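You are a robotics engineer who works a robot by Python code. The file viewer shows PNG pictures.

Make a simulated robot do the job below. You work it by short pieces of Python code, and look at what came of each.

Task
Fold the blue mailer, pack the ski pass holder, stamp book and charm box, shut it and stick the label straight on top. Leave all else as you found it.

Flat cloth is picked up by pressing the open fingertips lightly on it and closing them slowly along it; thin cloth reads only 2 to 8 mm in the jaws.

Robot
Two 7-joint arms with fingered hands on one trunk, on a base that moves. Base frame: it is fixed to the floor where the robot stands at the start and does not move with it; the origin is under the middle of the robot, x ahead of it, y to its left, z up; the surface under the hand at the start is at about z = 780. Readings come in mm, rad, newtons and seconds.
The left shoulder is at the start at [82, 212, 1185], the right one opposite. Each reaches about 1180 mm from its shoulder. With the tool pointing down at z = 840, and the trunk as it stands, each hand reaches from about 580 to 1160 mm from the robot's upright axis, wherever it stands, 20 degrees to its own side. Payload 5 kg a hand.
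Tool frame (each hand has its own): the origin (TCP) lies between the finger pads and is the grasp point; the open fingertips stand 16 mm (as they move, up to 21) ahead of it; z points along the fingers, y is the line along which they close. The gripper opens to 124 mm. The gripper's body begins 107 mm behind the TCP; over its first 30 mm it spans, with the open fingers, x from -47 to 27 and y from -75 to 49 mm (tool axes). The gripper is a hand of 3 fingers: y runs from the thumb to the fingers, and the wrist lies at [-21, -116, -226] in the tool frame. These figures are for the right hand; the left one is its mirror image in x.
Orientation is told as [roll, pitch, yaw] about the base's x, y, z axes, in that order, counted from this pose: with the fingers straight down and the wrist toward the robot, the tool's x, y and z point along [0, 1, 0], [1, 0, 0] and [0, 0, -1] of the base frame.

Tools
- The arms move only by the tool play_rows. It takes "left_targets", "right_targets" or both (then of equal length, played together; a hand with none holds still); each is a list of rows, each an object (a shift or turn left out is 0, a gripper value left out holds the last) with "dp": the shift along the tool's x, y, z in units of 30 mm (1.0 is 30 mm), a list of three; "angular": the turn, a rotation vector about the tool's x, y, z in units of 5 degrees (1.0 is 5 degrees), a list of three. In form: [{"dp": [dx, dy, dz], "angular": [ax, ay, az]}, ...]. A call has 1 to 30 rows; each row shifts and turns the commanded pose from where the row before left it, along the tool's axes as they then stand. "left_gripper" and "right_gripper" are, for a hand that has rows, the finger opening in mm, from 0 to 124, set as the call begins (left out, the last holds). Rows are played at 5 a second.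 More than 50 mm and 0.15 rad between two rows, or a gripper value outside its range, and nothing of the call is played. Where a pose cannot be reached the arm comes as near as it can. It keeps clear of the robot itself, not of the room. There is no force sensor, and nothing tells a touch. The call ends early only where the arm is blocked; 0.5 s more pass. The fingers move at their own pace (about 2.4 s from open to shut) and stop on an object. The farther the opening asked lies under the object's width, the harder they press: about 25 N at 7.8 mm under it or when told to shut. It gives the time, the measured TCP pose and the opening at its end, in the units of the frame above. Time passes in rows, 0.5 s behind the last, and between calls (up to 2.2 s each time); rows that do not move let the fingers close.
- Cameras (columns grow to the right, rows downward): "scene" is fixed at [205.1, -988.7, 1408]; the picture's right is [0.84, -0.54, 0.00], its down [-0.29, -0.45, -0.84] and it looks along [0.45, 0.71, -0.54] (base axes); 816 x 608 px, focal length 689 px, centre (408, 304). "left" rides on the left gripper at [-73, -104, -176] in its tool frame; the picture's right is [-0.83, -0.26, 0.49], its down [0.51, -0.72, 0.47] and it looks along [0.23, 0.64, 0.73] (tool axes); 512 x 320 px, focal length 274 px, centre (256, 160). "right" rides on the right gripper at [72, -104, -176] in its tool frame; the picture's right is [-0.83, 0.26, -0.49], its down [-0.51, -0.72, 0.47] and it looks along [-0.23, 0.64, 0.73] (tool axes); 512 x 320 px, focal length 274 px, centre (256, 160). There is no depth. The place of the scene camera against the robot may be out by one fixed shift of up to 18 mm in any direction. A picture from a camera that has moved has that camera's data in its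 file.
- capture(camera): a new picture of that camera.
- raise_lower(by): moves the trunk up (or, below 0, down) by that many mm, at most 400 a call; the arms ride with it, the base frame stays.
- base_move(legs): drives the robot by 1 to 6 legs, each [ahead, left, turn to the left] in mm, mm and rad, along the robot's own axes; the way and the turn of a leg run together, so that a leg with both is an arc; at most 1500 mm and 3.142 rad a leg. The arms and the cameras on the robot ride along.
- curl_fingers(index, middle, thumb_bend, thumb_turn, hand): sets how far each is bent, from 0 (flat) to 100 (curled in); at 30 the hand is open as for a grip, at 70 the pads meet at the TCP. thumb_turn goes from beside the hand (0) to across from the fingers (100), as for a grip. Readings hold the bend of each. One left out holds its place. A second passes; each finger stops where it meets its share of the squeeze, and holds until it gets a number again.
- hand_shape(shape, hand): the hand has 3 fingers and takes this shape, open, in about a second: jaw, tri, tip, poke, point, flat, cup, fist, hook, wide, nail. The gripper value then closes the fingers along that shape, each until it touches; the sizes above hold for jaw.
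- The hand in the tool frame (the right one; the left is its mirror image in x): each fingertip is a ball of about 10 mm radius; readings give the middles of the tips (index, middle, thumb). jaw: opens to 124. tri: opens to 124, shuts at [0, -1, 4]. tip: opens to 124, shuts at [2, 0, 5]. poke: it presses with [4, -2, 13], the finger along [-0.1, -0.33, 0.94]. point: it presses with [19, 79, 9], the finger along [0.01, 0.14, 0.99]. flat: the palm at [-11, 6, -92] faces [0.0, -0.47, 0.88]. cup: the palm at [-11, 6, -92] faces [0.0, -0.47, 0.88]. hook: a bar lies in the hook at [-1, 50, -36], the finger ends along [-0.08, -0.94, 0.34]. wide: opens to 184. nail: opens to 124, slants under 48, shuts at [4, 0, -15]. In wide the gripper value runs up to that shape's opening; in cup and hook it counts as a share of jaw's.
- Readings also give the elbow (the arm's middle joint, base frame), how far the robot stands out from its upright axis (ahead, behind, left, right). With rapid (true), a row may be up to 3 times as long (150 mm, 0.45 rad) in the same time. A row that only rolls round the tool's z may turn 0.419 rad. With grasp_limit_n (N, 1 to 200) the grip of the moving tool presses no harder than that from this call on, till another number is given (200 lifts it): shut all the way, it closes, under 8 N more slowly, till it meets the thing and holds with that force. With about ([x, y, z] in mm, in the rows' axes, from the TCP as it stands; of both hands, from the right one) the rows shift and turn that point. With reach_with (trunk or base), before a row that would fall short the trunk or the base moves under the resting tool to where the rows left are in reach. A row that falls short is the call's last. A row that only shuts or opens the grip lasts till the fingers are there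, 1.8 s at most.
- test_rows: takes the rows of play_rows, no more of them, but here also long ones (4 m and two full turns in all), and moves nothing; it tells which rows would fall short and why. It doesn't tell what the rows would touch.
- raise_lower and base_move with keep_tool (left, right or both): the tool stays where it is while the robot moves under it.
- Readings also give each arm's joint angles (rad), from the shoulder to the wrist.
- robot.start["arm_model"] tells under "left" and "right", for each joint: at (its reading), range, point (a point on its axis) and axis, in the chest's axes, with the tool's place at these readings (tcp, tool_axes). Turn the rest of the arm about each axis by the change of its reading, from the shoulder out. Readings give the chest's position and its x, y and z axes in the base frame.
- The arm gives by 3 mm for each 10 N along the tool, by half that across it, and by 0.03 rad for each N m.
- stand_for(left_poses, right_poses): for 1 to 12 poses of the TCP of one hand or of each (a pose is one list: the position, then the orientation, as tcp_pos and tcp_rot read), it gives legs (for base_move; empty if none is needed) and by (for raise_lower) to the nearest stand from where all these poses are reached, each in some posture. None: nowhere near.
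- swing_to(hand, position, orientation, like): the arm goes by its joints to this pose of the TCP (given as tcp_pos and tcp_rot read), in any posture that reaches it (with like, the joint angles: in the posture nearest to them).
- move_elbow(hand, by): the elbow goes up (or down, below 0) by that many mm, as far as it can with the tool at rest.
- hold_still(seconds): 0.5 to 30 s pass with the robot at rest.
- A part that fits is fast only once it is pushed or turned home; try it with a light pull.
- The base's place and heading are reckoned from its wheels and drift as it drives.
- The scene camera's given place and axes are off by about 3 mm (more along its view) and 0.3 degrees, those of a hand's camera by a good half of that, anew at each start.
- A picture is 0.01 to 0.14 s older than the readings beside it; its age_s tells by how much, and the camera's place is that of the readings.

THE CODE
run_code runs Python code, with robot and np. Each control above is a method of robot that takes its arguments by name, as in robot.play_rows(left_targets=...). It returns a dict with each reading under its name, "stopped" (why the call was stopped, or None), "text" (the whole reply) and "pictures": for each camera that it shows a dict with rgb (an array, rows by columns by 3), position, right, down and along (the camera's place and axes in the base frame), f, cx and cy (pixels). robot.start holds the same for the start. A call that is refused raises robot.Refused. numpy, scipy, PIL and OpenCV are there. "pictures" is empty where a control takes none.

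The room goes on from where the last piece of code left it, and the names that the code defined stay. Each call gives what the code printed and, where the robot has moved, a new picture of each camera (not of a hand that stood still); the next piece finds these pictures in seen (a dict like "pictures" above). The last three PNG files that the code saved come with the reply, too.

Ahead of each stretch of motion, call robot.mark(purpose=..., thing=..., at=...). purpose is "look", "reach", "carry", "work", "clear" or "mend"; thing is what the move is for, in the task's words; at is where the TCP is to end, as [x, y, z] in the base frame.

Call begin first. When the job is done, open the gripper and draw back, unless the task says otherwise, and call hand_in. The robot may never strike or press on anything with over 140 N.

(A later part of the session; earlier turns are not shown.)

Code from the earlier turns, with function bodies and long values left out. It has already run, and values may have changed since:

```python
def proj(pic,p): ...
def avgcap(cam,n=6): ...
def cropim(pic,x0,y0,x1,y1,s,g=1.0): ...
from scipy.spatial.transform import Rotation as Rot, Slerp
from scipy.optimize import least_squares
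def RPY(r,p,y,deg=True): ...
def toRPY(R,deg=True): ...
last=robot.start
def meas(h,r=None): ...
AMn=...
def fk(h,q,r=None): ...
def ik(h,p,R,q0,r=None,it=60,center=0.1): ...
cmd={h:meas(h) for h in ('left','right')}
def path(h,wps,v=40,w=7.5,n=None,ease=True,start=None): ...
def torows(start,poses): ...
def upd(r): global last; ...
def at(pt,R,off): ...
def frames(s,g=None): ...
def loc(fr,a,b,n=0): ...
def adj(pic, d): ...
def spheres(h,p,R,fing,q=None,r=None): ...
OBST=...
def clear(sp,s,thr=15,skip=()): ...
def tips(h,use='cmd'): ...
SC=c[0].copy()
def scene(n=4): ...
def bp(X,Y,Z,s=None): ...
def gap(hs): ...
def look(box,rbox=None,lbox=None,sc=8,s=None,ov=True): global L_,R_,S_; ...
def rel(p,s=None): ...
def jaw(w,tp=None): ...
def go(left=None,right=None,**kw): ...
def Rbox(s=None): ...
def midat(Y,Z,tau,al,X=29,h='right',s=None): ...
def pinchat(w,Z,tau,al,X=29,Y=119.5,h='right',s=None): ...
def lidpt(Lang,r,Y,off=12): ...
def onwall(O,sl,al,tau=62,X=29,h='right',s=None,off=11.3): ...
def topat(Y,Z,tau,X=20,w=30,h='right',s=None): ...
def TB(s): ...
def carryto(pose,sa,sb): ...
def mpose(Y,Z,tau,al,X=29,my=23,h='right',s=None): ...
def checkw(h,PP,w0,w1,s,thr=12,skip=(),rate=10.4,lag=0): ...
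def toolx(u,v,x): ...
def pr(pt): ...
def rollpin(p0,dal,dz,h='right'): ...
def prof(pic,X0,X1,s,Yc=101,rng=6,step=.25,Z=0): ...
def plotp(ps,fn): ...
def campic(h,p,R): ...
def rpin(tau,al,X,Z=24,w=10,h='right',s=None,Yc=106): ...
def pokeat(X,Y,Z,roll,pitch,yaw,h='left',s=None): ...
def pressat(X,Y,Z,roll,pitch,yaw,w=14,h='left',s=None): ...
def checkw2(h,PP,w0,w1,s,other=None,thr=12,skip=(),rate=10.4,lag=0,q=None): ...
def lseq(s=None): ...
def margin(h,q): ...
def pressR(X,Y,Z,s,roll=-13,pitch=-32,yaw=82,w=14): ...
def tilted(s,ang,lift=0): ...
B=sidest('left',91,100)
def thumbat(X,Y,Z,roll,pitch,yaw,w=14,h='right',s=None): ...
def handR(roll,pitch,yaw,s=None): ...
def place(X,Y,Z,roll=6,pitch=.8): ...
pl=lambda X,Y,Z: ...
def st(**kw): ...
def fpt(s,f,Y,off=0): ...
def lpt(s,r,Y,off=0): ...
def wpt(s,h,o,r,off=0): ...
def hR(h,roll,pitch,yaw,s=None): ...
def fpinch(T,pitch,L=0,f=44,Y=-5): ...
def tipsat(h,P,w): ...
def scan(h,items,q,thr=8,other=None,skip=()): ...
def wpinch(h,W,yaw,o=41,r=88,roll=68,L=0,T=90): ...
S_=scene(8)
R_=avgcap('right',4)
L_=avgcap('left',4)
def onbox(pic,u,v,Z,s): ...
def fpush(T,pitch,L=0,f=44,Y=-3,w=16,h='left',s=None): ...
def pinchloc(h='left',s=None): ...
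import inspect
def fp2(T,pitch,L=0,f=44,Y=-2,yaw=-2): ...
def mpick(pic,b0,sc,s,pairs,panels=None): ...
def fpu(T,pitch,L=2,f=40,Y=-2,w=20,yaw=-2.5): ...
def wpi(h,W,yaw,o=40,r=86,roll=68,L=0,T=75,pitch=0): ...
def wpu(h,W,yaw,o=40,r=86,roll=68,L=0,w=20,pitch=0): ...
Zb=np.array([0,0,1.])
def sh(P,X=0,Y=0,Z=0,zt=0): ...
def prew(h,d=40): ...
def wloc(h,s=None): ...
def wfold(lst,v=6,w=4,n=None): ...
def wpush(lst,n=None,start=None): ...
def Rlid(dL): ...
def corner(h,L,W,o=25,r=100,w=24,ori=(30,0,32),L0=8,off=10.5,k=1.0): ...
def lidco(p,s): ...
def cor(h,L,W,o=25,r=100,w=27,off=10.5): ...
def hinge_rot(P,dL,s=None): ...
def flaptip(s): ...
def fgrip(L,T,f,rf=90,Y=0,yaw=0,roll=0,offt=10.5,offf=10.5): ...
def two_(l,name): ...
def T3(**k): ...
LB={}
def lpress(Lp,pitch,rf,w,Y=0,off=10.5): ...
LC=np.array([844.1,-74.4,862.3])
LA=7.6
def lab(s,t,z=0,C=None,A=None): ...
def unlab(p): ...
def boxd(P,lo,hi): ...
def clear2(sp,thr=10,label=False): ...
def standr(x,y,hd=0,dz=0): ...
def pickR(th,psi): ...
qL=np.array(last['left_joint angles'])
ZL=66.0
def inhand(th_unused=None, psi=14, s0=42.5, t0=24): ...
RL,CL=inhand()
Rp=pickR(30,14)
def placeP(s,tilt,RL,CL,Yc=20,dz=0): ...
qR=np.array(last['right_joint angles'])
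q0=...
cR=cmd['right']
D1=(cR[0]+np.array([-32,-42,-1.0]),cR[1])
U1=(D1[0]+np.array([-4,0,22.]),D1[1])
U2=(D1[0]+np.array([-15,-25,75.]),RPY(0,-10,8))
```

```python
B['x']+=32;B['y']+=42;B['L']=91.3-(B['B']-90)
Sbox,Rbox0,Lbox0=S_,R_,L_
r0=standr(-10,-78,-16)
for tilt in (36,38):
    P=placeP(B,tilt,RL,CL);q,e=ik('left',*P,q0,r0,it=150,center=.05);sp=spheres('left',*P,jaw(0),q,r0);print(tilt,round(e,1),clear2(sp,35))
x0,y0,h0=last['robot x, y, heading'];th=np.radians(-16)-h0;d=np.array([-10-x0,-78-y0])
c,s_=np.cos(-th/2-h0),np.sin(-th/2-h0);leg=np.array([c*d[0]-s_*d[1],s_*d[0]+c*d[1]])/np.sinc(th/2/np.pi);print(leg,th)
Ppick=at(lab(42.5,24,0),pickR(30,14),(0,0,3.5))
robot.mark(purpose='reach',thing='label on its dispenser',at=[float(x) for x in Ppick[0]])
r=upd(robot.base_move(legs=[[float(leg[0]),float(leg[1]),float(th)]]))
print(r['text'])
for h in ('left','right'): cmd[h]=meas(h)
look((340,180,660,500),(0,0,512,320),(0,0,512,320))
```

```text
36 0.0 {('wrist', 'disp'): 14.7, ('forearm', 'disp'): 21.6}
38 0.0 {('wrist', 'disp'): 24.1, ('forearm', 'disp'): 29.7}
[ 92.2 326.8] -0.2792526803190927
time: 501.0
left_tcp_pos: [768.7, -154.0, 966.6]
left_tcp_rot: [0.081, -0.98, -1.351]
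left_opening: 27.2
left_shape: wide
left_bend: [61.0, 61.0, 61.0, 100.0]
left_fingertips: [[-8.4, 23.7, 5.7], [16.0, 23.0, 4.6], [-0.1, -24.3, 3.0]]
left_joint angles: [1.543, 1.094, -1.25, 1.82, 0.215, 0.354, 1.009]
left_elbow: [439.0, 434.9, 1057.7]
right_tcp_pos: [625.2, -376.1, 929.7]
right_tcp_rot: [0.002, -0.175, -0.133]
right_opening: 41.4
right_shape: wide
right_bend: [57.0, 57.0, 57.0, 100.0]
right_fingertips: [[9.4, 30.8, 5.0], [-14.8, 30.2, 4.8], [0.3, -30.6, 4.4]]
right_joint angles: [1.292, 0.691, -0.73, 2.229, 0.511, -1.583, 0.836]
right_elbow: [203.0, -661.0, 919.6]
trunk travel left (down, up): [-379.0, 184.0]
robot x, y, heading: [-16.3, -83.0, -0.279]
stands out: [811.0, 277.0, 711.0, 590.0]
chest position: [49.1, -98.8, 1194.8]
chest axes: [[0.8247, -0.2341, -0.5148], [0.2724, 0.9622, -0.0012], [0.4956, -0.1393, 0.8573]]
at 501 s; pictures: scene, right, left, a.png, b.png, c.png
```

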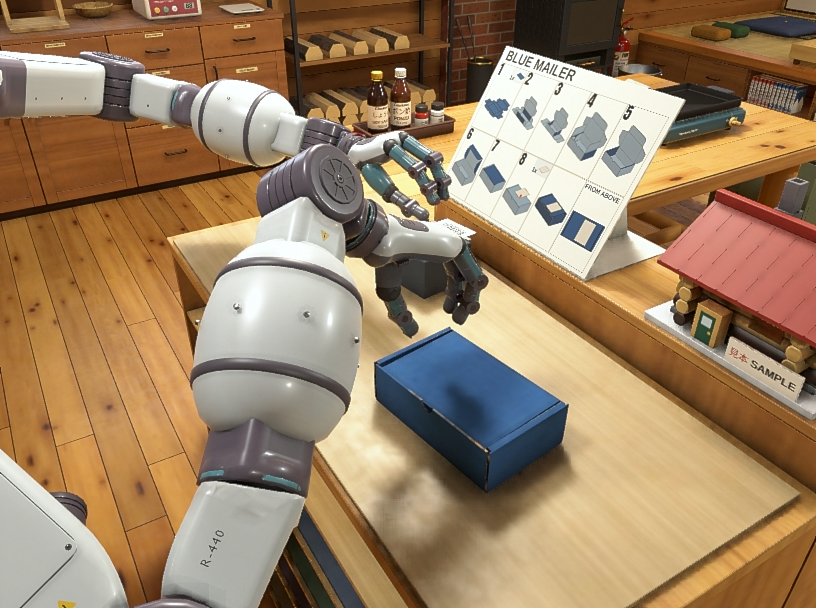

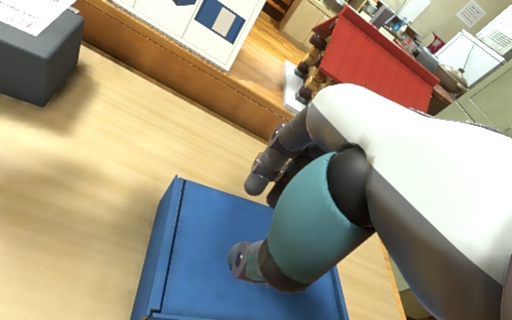

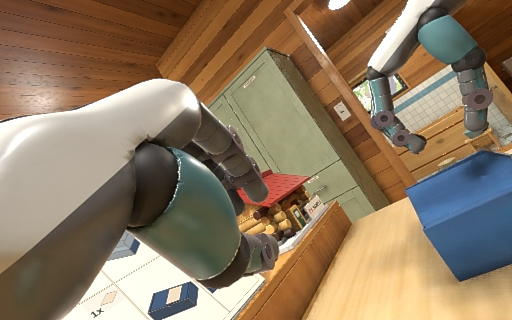

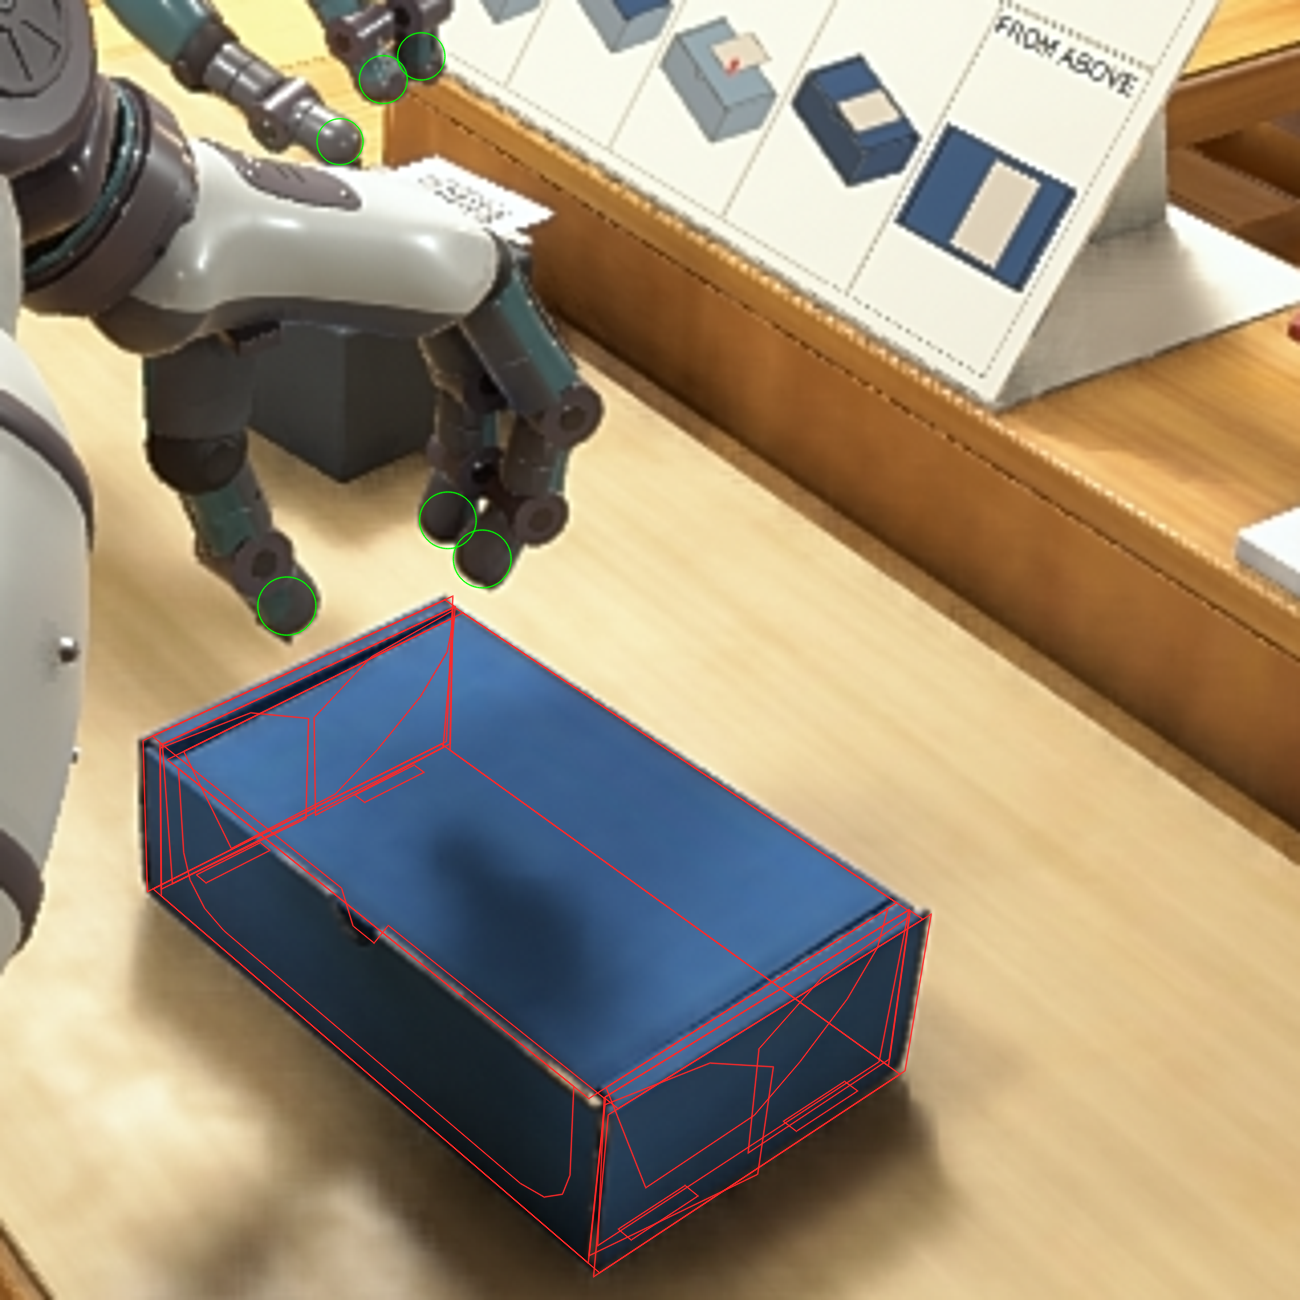

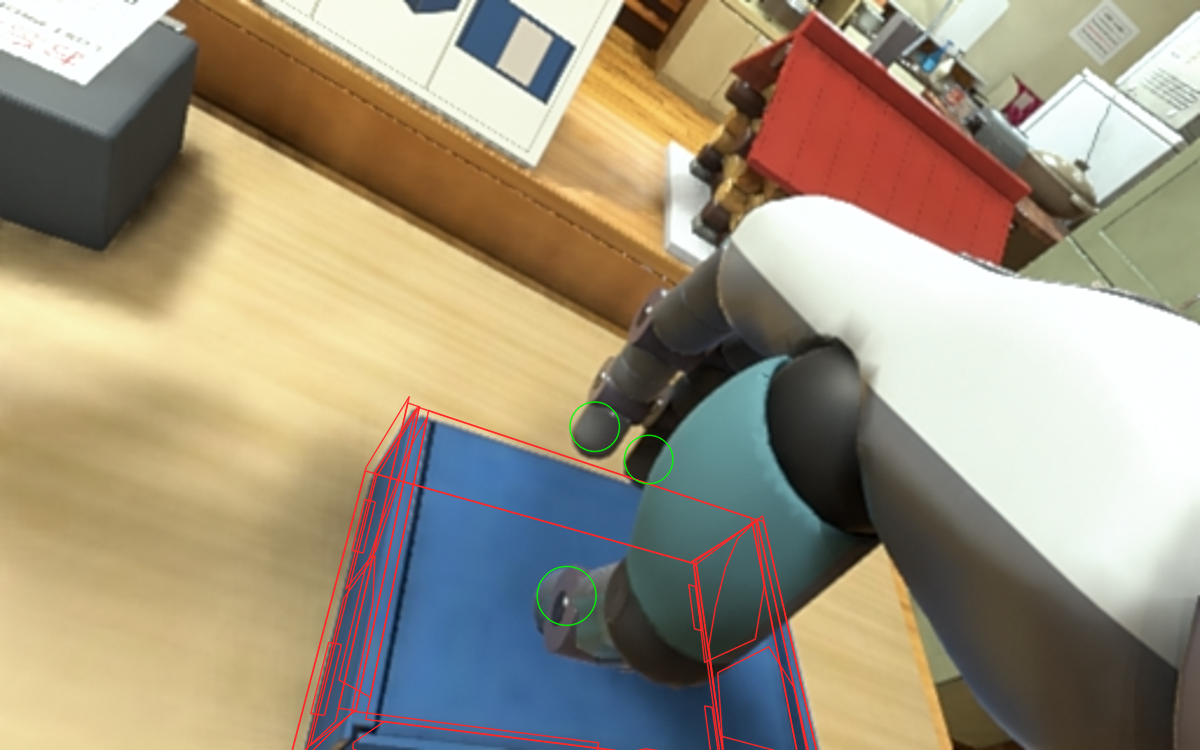

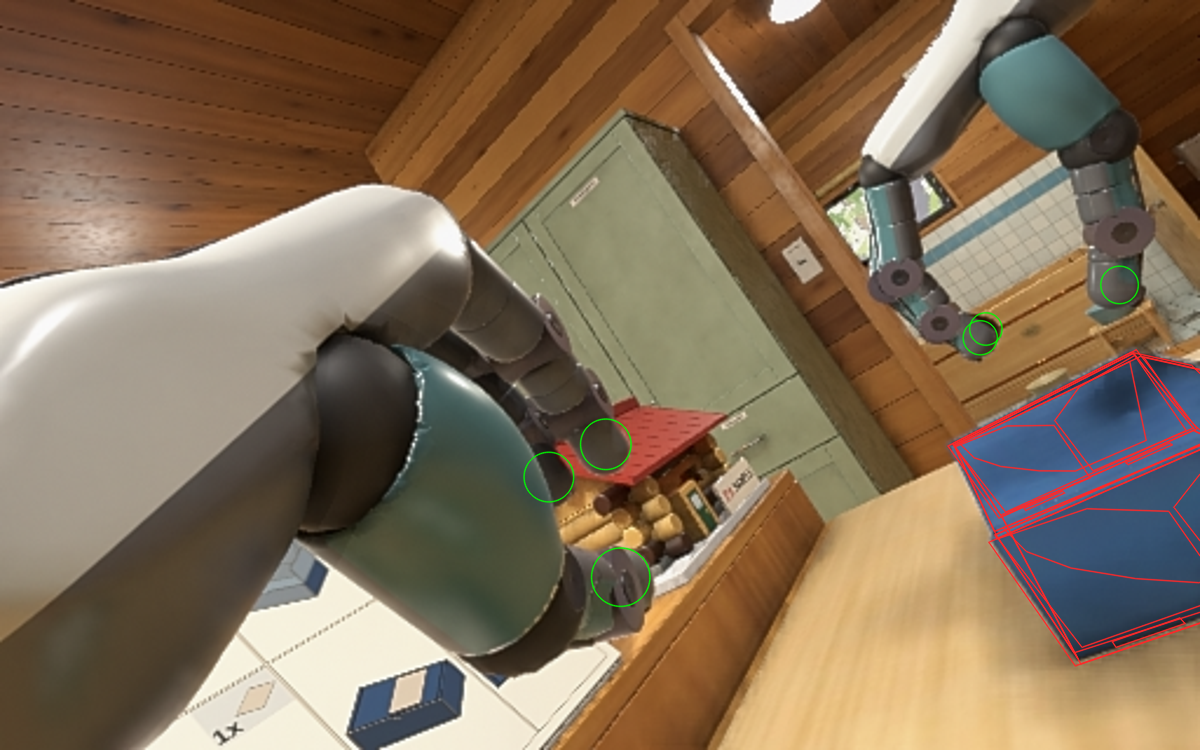

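```python
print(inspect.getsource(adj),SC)
F=frames(B);k=1200/512
pts=[(R_,loc(F['O-'],64.5,68),None),(R_,loc(F['O-'],64.5,-68),None),(R_,LB['NR'],(84,85)),(R_,LB['dNR'],(110,137)),(R_,LB['dFR'],(196,43)),(R_,LB['barR'],(186,26)),(R_,np.array([949,-330,862.]),(535,168)),
     (L_,loc(F['O-'],64.5,68),None),(L_,loc(F['O-'],64.5,-68),None),(L_,loc(F['O-'],0,68),None),(L_,loc(F['O-'],0,-68),None),(L_,loc(F['O+'],64.5,68),None),(L_,loc(F['O+'],64.5,-68),None)]
for pic,p,a in pts: print(p.round(0),(proj(pic,p)*k).round(0),a)
two_([(R_,(120,160,220,320),6),(L_,(392,135,512,295),6)],'a.png')
cropim(R_,0,0,120,120,8).save('b.png')
```

```text
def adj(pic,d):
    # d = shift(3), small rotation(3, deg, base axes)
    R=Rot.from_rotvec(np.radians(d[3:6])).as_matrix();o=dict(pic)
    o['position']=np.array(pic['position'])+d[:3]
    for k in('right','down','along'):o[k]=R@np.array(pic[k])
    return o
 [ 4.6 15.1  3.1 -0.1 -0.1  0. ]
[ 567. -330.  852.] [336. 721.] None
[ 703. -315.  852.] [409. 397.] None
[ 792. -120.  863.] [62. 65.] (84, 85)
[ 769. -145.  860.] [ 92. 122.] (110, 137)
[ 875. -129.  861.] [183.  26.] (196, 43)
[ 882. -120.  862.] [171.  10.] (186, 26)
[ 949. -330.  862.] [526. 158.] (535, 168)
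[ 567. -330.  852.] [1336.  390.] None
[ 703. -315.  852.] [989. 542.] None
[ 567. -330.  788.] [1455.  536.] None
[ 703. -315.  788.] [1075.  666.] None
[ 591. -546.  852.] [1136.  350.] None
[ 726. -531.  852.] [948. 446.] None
at 501 s; pictures: a.png, b.png
```

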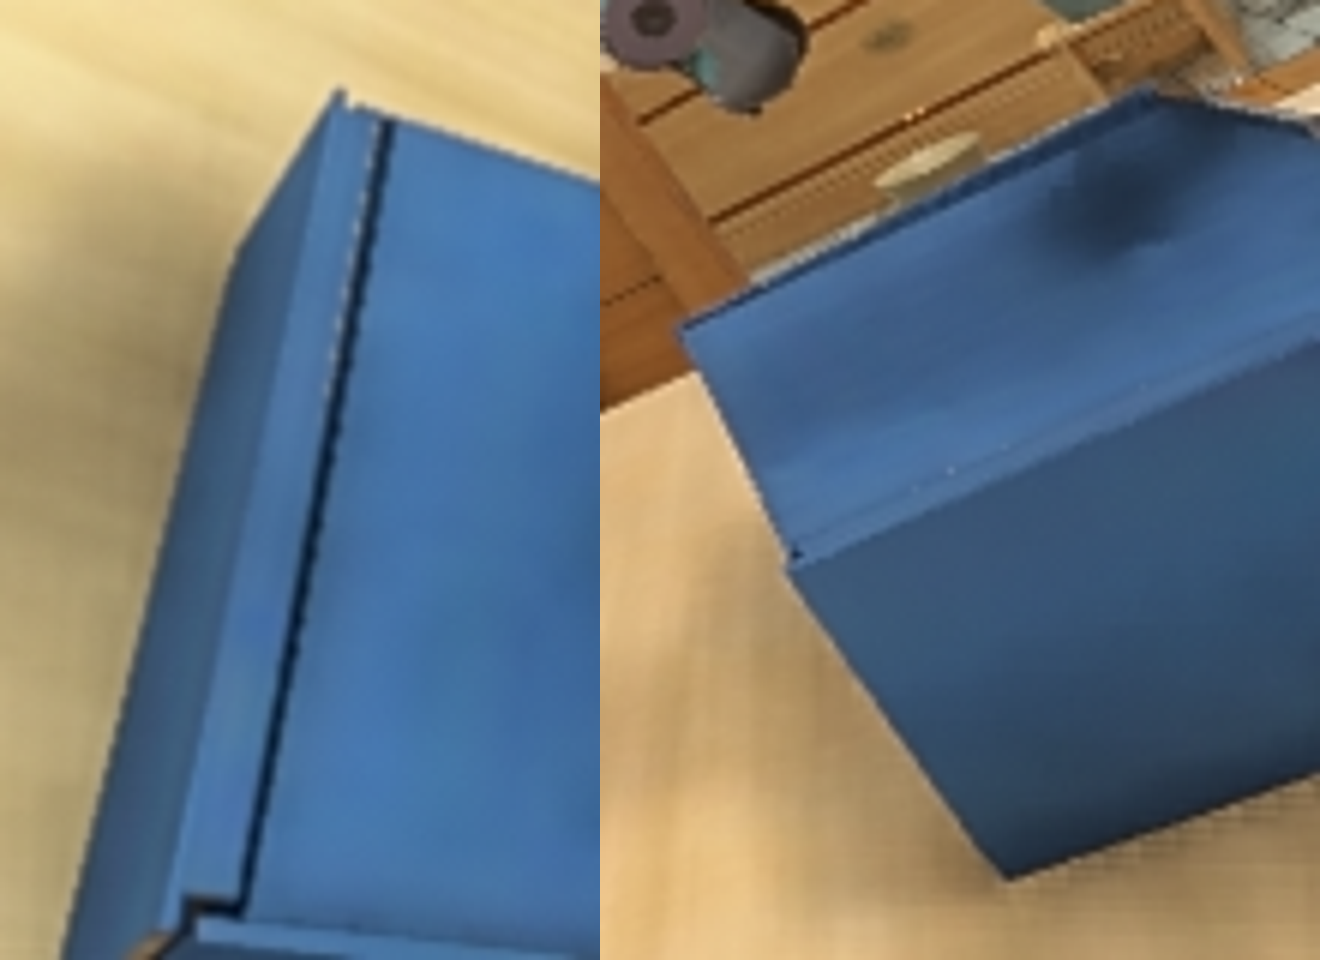

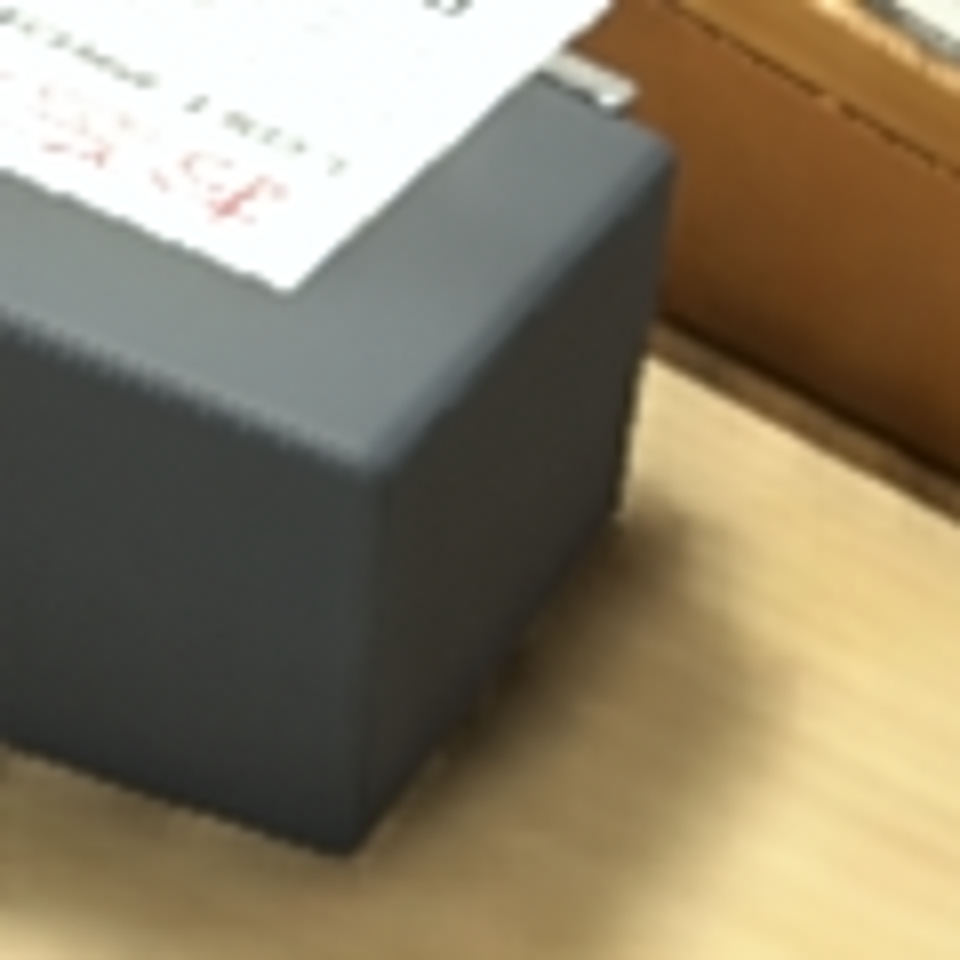

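```python
O=lambda k_,a,b: loc(F[k_],a,b)
ob=[('R',O('O-',64.5,-68),(176.8,174.7)),('R',O('O-',0,-68),(158.8,202.5)),('R',LB['NR'],(36,37)),('R',LB['dNR'],(47,58.5)),('R',LB['dFR'],(84,19)),('R',LB['barR'],(79.3,11.5)),('R',np.array([949,-330,862.]),(228.3,71.7)),
    ('L',O('O-',64.5,-68),(423.3,230)),('L',O('O-',0,-68),(459.5,282)),('L',O('O+',64.5,-68),(404.5,189.2)),('L',O('O+',64.5,68),(484.5,149.2))]
ob=[(c,p if np.linalg.norm(proj({'R':R_,'L':L_}[c],p)-a)<25 else None,a) for c,p,a in ob];print([p is None for c,p,a in ob])
kS=1300/320
tp=np.r_[tips('left','meas'),tips('right','meas')]
tS=[(tp[2],(340,141)),(tp[0],(383,77)),(tp[3],(447,519)),(tp[4],(482,560)),(tp[5],(286,607))]
def drift(x,p): 
    c=np.array([700,-300,0.]);return Rot.from_euler('z',x[2],degrees=True).apply(p-c)+c+[x[0],x[1],0]
def f(x):
    r=[]
    cam={'R':adj(R_,x[3:9]),'L':adj(L_,x[9:15])}
    for c,p,a in ob:
        if p is not None: r+=list((proj(cam[c],drift(x,p))-a)/.8)
    for p,a in tS: r+=list((proj(S_,drift(-x,p))-(np.array(a)/kS+[340,180]))/.8)
    return np.r_[r,x[:3]/[10,10,1],x[3:]/([2,2,2,.35,.35,.35]*2)]
so=least_squares(f,np.zeros(15));print(so.x.round(2));print(so.fun.round(1))
cropim(S_,400,170,500,345,7).save('a.png')
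print([((proj(S_,p)-[400,170])*7).round(0) for p in tp])
```

```text
[False, False, False, False, False, False, False, False, False, False, False]
[-0.2 -0.7 -0.1 -0.8  0.8  4.4  0.4 -0.1  0.7  1.5  1.4  0.2  0.1 -0.  -0.1]
[ 1.2 -0.9  1.   1.  -1.6 -2.  -0.1  1.1  0.7 -0.9  0.4  0.7 -1.3  0.9 -0.8  0.  -0.1  0.5  0.4  0.4  0.4 -1.  -0.3  0.  -0.2  0.6  0.1  0.  -0.  -0.7  0.2
 -0.6 -0.  -0.1 -0.1 -0.4  0.4  2.2  1.  -0.4  2.   0.7  0.7  0.1  0.2 -0.1 -0.3]
[array([241., 207.]), array([306., 167.]), array([166., 314.]), array([352., 967.]), array([ 411., 1033.]), array([  74., 1114.])]
at 501 s; pictures: a.png
```

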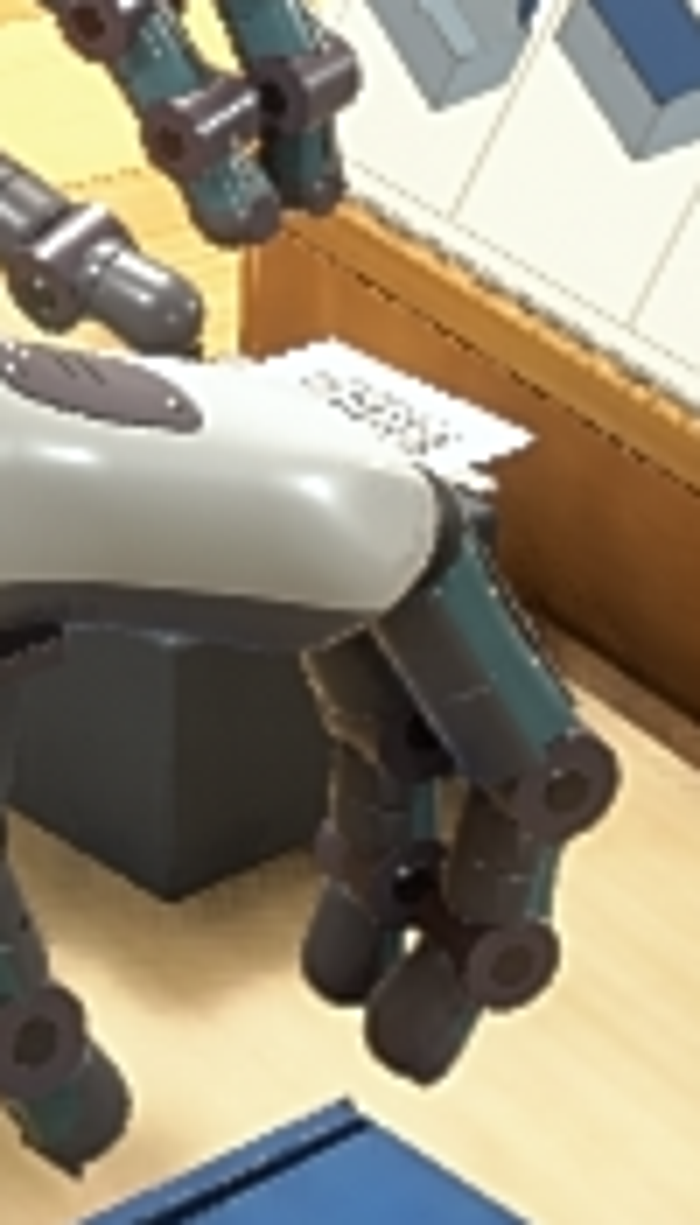

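```python
RCAL=so.x[3:9].copy();_Rr=meas('right')[1];RCALt=np.r_[_Rr.T@RCAL[:3],_Rr.T@RCAL[3:]]
Rp=pickR(31,14)
Ppick=at(lab(43,24,-3),Rp,(0,0,3.5))
Ppre=at(lab(53,72,6),Rp,(0,0,3.5))
Wm=(np.array([835,-20,945.]),RPY(2,-57,-88))
PL=path('left',[Wm,at(lab(50,84,32),Rp,(0,0,3.5)),Ppre],v=24,w=6)
Pwait=(bp(5,112,ZL+80),handR(0,-6,-7))
PR=path('right',[Pwait],v=22,w=6)
q=np.array(last['left_joint angles'])
for i,P in enumerate(PL+path('left',[Ppick],n=4,start=Ppre)):
    q,e=ik('left',*P,q,center=.02,it=40);print(i,P[0].round(0),round(e,1),q.round(2),clear2(spheres('left',*P,jaw(30),q),12,True))
checkw2('right',PR,41,41,B,thr=20)
print(robot.test_rows(left_targets=torows(cmd['left'],PL+[Ppick]))['text'][:600])
```

```text
0 [ 772. -141.  966.] 0.0 [ 1.6  1.1 -1.2  1.8  0.2  0.4  1.1] {}
1 [ 780. -119.  965.] 0.0 [ 1.6  1.1 -1.2  1.8  0.1  0.5  1.1] {}
2 [789. -97. 963.] 0.0 [ 1.6  1.1 -1.2  1.7  0.1  0.6  1.2] {}
3 [799. -75. 960.] 0.0 [ 1.6  1.1 -1.2  1.6  0.1  0.7  1.2] {}
4 [810. -55. 956.] 0.0 [ 1.5  1.1 -1.2  1.6  0.   0.8  1.2] {}
5 [823. -35. 950.] 0.0 [ 1.5  1.1 -1.2  1.4 -0.   0.9  1.3] {}
6 [837. -17. 944.] 0.0 [ 1.5  1.1 -1.2  1.3 -0.   1.   1.3] {}
7 [853.  -2. 933.] 0.0 [ 1.6  1.  -1.2  1.2 -0.1  1.1  1.3] {}
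8 [868.  10. 919.] 0.0 [ 1.6  0.9 -1.2  1.1 -0.1  1.3  1.3] {}
9 [881.  18. 901.] 0.0 [ 1.6  0.9 -1.2  0.9 -0.1  1.4  1.3] {}
10 [887.  13. 879.] 0.0 [ 1.6  0.8 -1.2  0.8 -0.1  1.5  1.3] {}
11 [887.   7. 870.] 0.0 [ 1.6  0.8 -1.1  0.8 -0.1  1.5  1.3] {}
12 [887.  -2. 868.] 0.0 [ 1.6  0.8 -1.1  0.8 -0.2  1.5  1.3] {}
13 [886. -18. 865.] 0.0 [ 1.6  0.8 -1.1  0.8 -0.2  1.4  1.3] {}
14 [884. -35. 862.] 0.0 [ 1.6  0.8 -1.1  0.8 -0.2  1.4  1.3] {('index', 'disp'): 11.8, ('index', 'bar'): 10.3, ('thumb', 'bar'): 10.0, ('wrist', 'riser'): 9.2, ('index', 'label'): 9.5, ('middle', 'label'): 9.2, ('thumb', 'label'): 11.6}
15 [884. -42. 861.] 0.0 [ 1.6  0.7 -1.1  0.8 -0.2  1.4  1.3] {('index', 'disp'): 10.0, ('thumb', 'disp'): 11.3, ('index', 'bar'): 8.9, ('thumb', 'bar'): 7.9, ('wrist', 'riser'): 4.8, ('wrist', 'board'): 10.9, ('index', 'label'): 8.1, ('middle', 'label'): 7.9, ('thumb', 'label'): 8.3}
every row is in reach
left fingertips at the last pose, as now bent (base frame): [[873.0, -58.0, 878.0], [897.0, -61.0, 878.0], [884.0, -33.0, 839.0]]
at 501 s; pictures: scene
```

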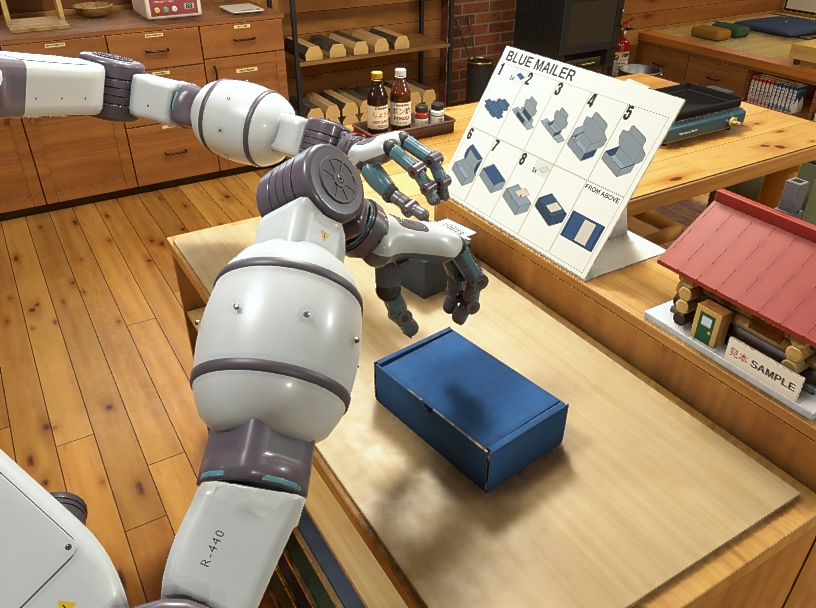

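```python
robot.mark(purpose='reach',thing='label on its dispenser',at=[float(x) for x in Ppick[0]])
r=go(left=PL,right=PR,lg=30)
from PIL import ImageDraw
def dlines(C=None,Rl=None):
    L_l=[]
    def boxl(lo,hi):
        c=[[lab(s,t,z) for s,t in [(lo[0],lo[1]),(hi[0],lo[1]),(hi[0],hi[1]),(lo[0],hi[1])]] for z in (lo[2],hi[2])]
        return [c[1]+c[1][:1],c[0]+c[0][:1]]+[[a,b] for a,b in zip(*c)]
    L_l+=boxl((-84,-59,-74.5),(25,59,-.8))+boxl((25,-51,-3),(33.5,51,-.8))[:1]
    return L_l
def lablines(C,Rl): 
    c=[C+Rl@np.array([s,t,0]) for s,t in [(-58,-38.2),(58,-38.2),(58,38.2),(-58,38.2)]];return [c+c[:1]]
RL0=Rot.from_euler('z',LA,degrees=True).as_matrix()
def draw(pic,box,sc,lines=(),lines2=(),tipsh=('left',),gam=1.0):
    im=cropim(pic,*box,sc,gam);d=ImageDraw.Draw(im)
    for ls,col in ((lines,(255,0,0)),(lines2,(0,200,255))):
        for l in ls:
            l=np.array(l)
            if ((l-pic['position'])@np.array(pic['along'])).min()<10:continue
            d.line([tuple(x) for x in (proj(pic,l)-box[:2])*sc],fill=col)
    for h in tipsh:
        for t in tips(h,'meas'):
            z=(t-pic['position'])@np.array(pic['along'])
            if z>10:
                c=(proj(pic,t)-box[:2])*sc;rr=10*pic['f']/z*sc;d.ellipse([c[0]-rr,c[1]-rr,c[0]+rr,c[1]+rr],outline=(0,255,0))
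    return im
S_=scene();L_=avgcap('left',4)
draw(S_,(370,150,500,300),8,dlines(),lablines(LC,RL0)).save('a.png')
draw(L_,(192,100,512,320),4,dlines(),lablines(LC,RL0)).save('b.png')
print([unlab(t).round(1) for t in tips('left','meas')])
```

```text
left tcp [885.5   5.8 871.7] rpy [ -0.3 -58.8 -96.2] | off cmd [-1.9 -1.2  1.6] [ 0.2  0.1 -0. ] | open 29.8 wide [60.0, 60.0, 60.0, 100.0]
   tips [[-7.8, 24.4, 4.9], [16.3, 24.5, 4.9], [0.3, -26.2, 3.3]] -> [[875.9, -10.0, 890.1], [899.9, -12.8, 890.1], [886.9, 16.4, 847.6]] q [1.663, 0.805, -1.398, 0.778, 0.03, 1.484, 1.232] elbow [519.8, 321.8, 1035.4]
right tcp [ 653.9 -544.4  934.4] rpy [ 0.3 -5.9 -0.9] | off cmd [-0.1 -2.   0.7] [ 0.3  0.1 -0.1] | open 41.4 wide [57.0, 57.0, 57.0, 100.0]
   tips [[9.4, 30.8, 5.0], [-14.8, 30.2, 4.8], [0.3, -30.6, 4.4]] -> [[685.2, -535.5, 932.6], [684.2, -559.7, 932.7], [623.9, -543.6, 926.9]] q [1.297, 0.894, -0.585, 1.967, 0.878, -1.323, 0.457] elbow [139.7, -721.4, 978.7]
[array([40. , 59.6, 27.8]), array([63.4, 53.7, 27.8]), array([ 54.5,  84.4, -14.7])]
at 504 s; pictures: scene, right, left, a.png, b.png
```

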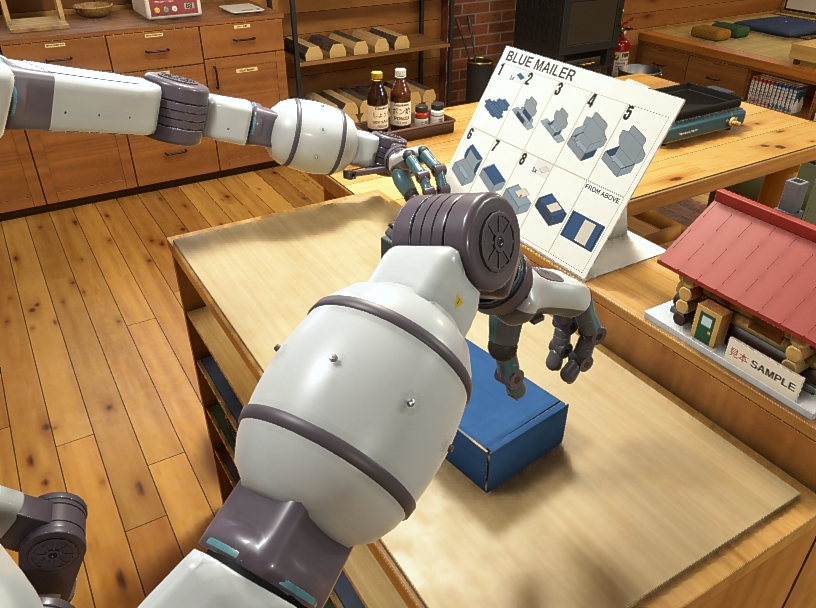

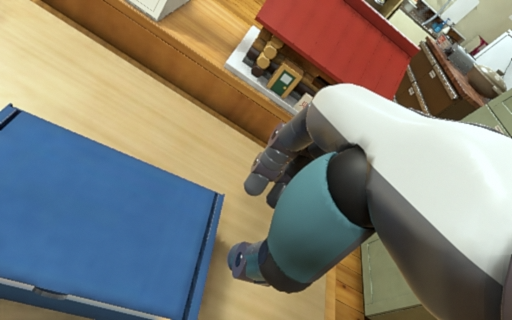

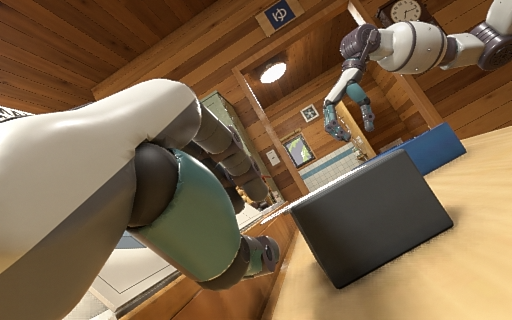

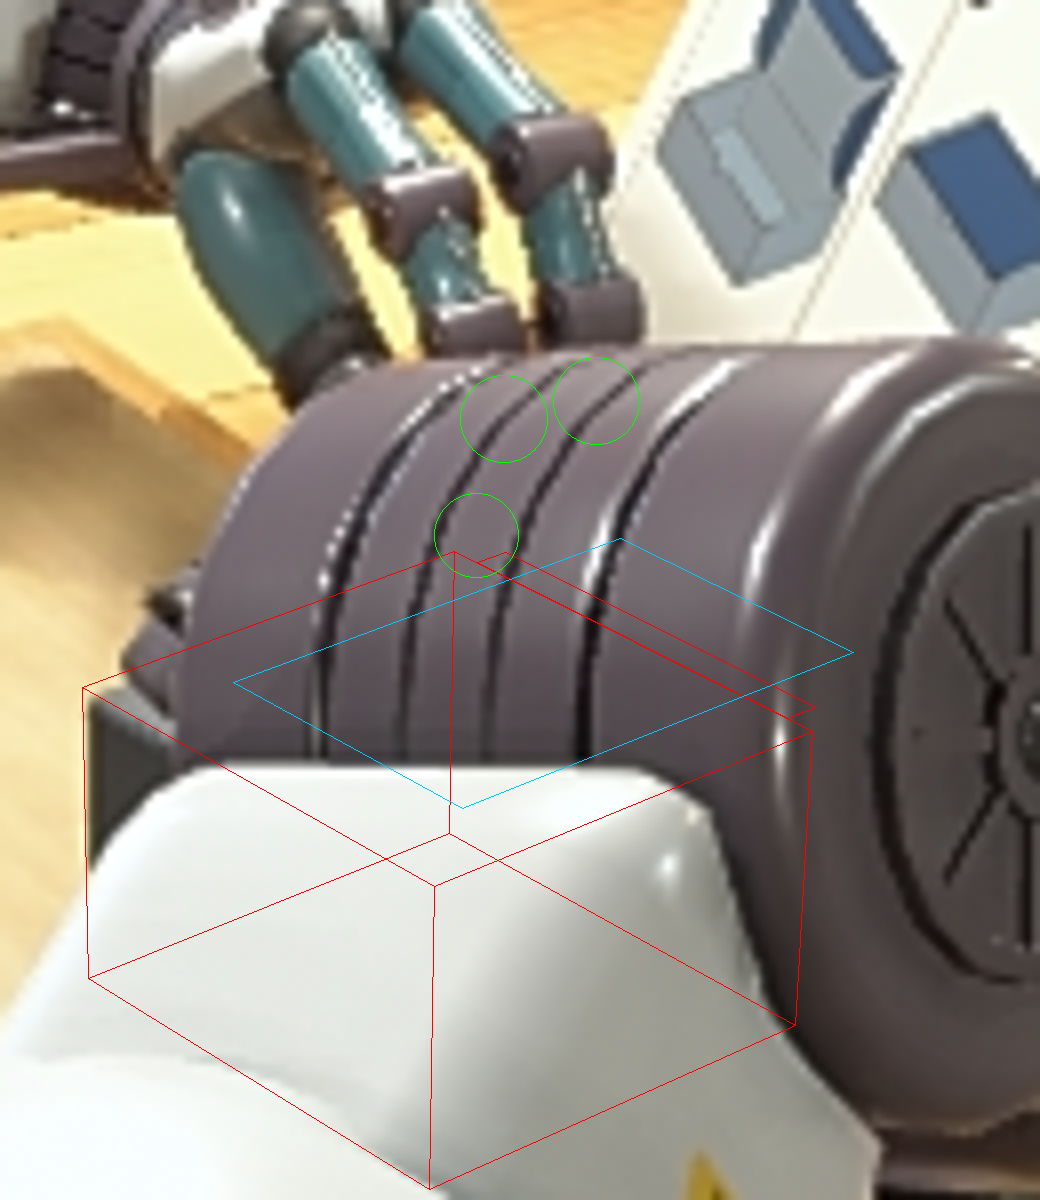

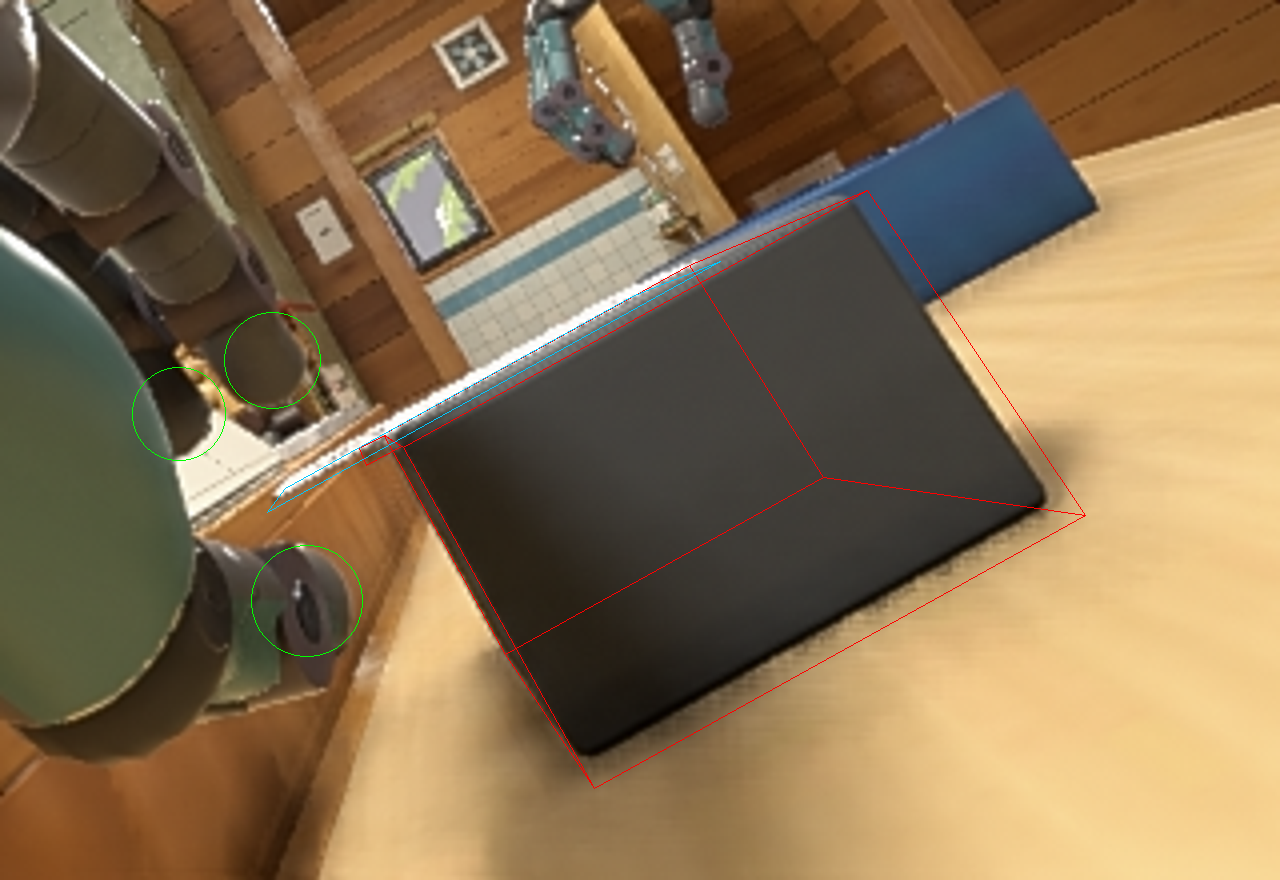

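```python
Lpre=L_
LC=np.array([844.1,-74.4,863.6])
Ppick=at(lab(43.5,24,-3),Rp,(0,0,3.5));Ppick=(Ppick[0]+np.array([1.0,0.5,-1.2]),Rp)
r=go(left=path('left',[Ppick],v=12),grasp_limit_n=14)
L_=avgcap('left',4)
draw(L_,(192,120,392,300),6,dlines(),lablines(LC,RL0)).save('b.png')
cropim(L_,212,160,332,290,9).save('a.png')
print([unlab(t).round(1) for t in tips('left','meas')])
```

```text
left tcp [883.9 -42.9 862.5] rpy [ -0.3 -58.9 -96.2] | off cmd [-1.5 -1.5  1.3] [ 0.1  0.1 -0. ] | open 29.8 wide [60.0, 60.0, 60.0, 100.0]
   tips [[-7.8, 24.4, 4.9], [16.3, 24.5, 4.9], [0.3, -26.2, 3.3]] -> [[874.3, -58.7, 880.9], [898.3, -61.5, 880.9], [885.3, -32.3, 838.4]] q [1.651, 0.764, -1.389, 0.812, 0.019, 1.41, 1.222] elbow [527.6, 302.2, 1029.1]
[array([32. , 11.5, 17.3]), array([55.4,  5.6, 17.3]), array([ 46.4,  36.3, -25.2])]
at 506 s; pictures: scene, left, b.png, a.png
```

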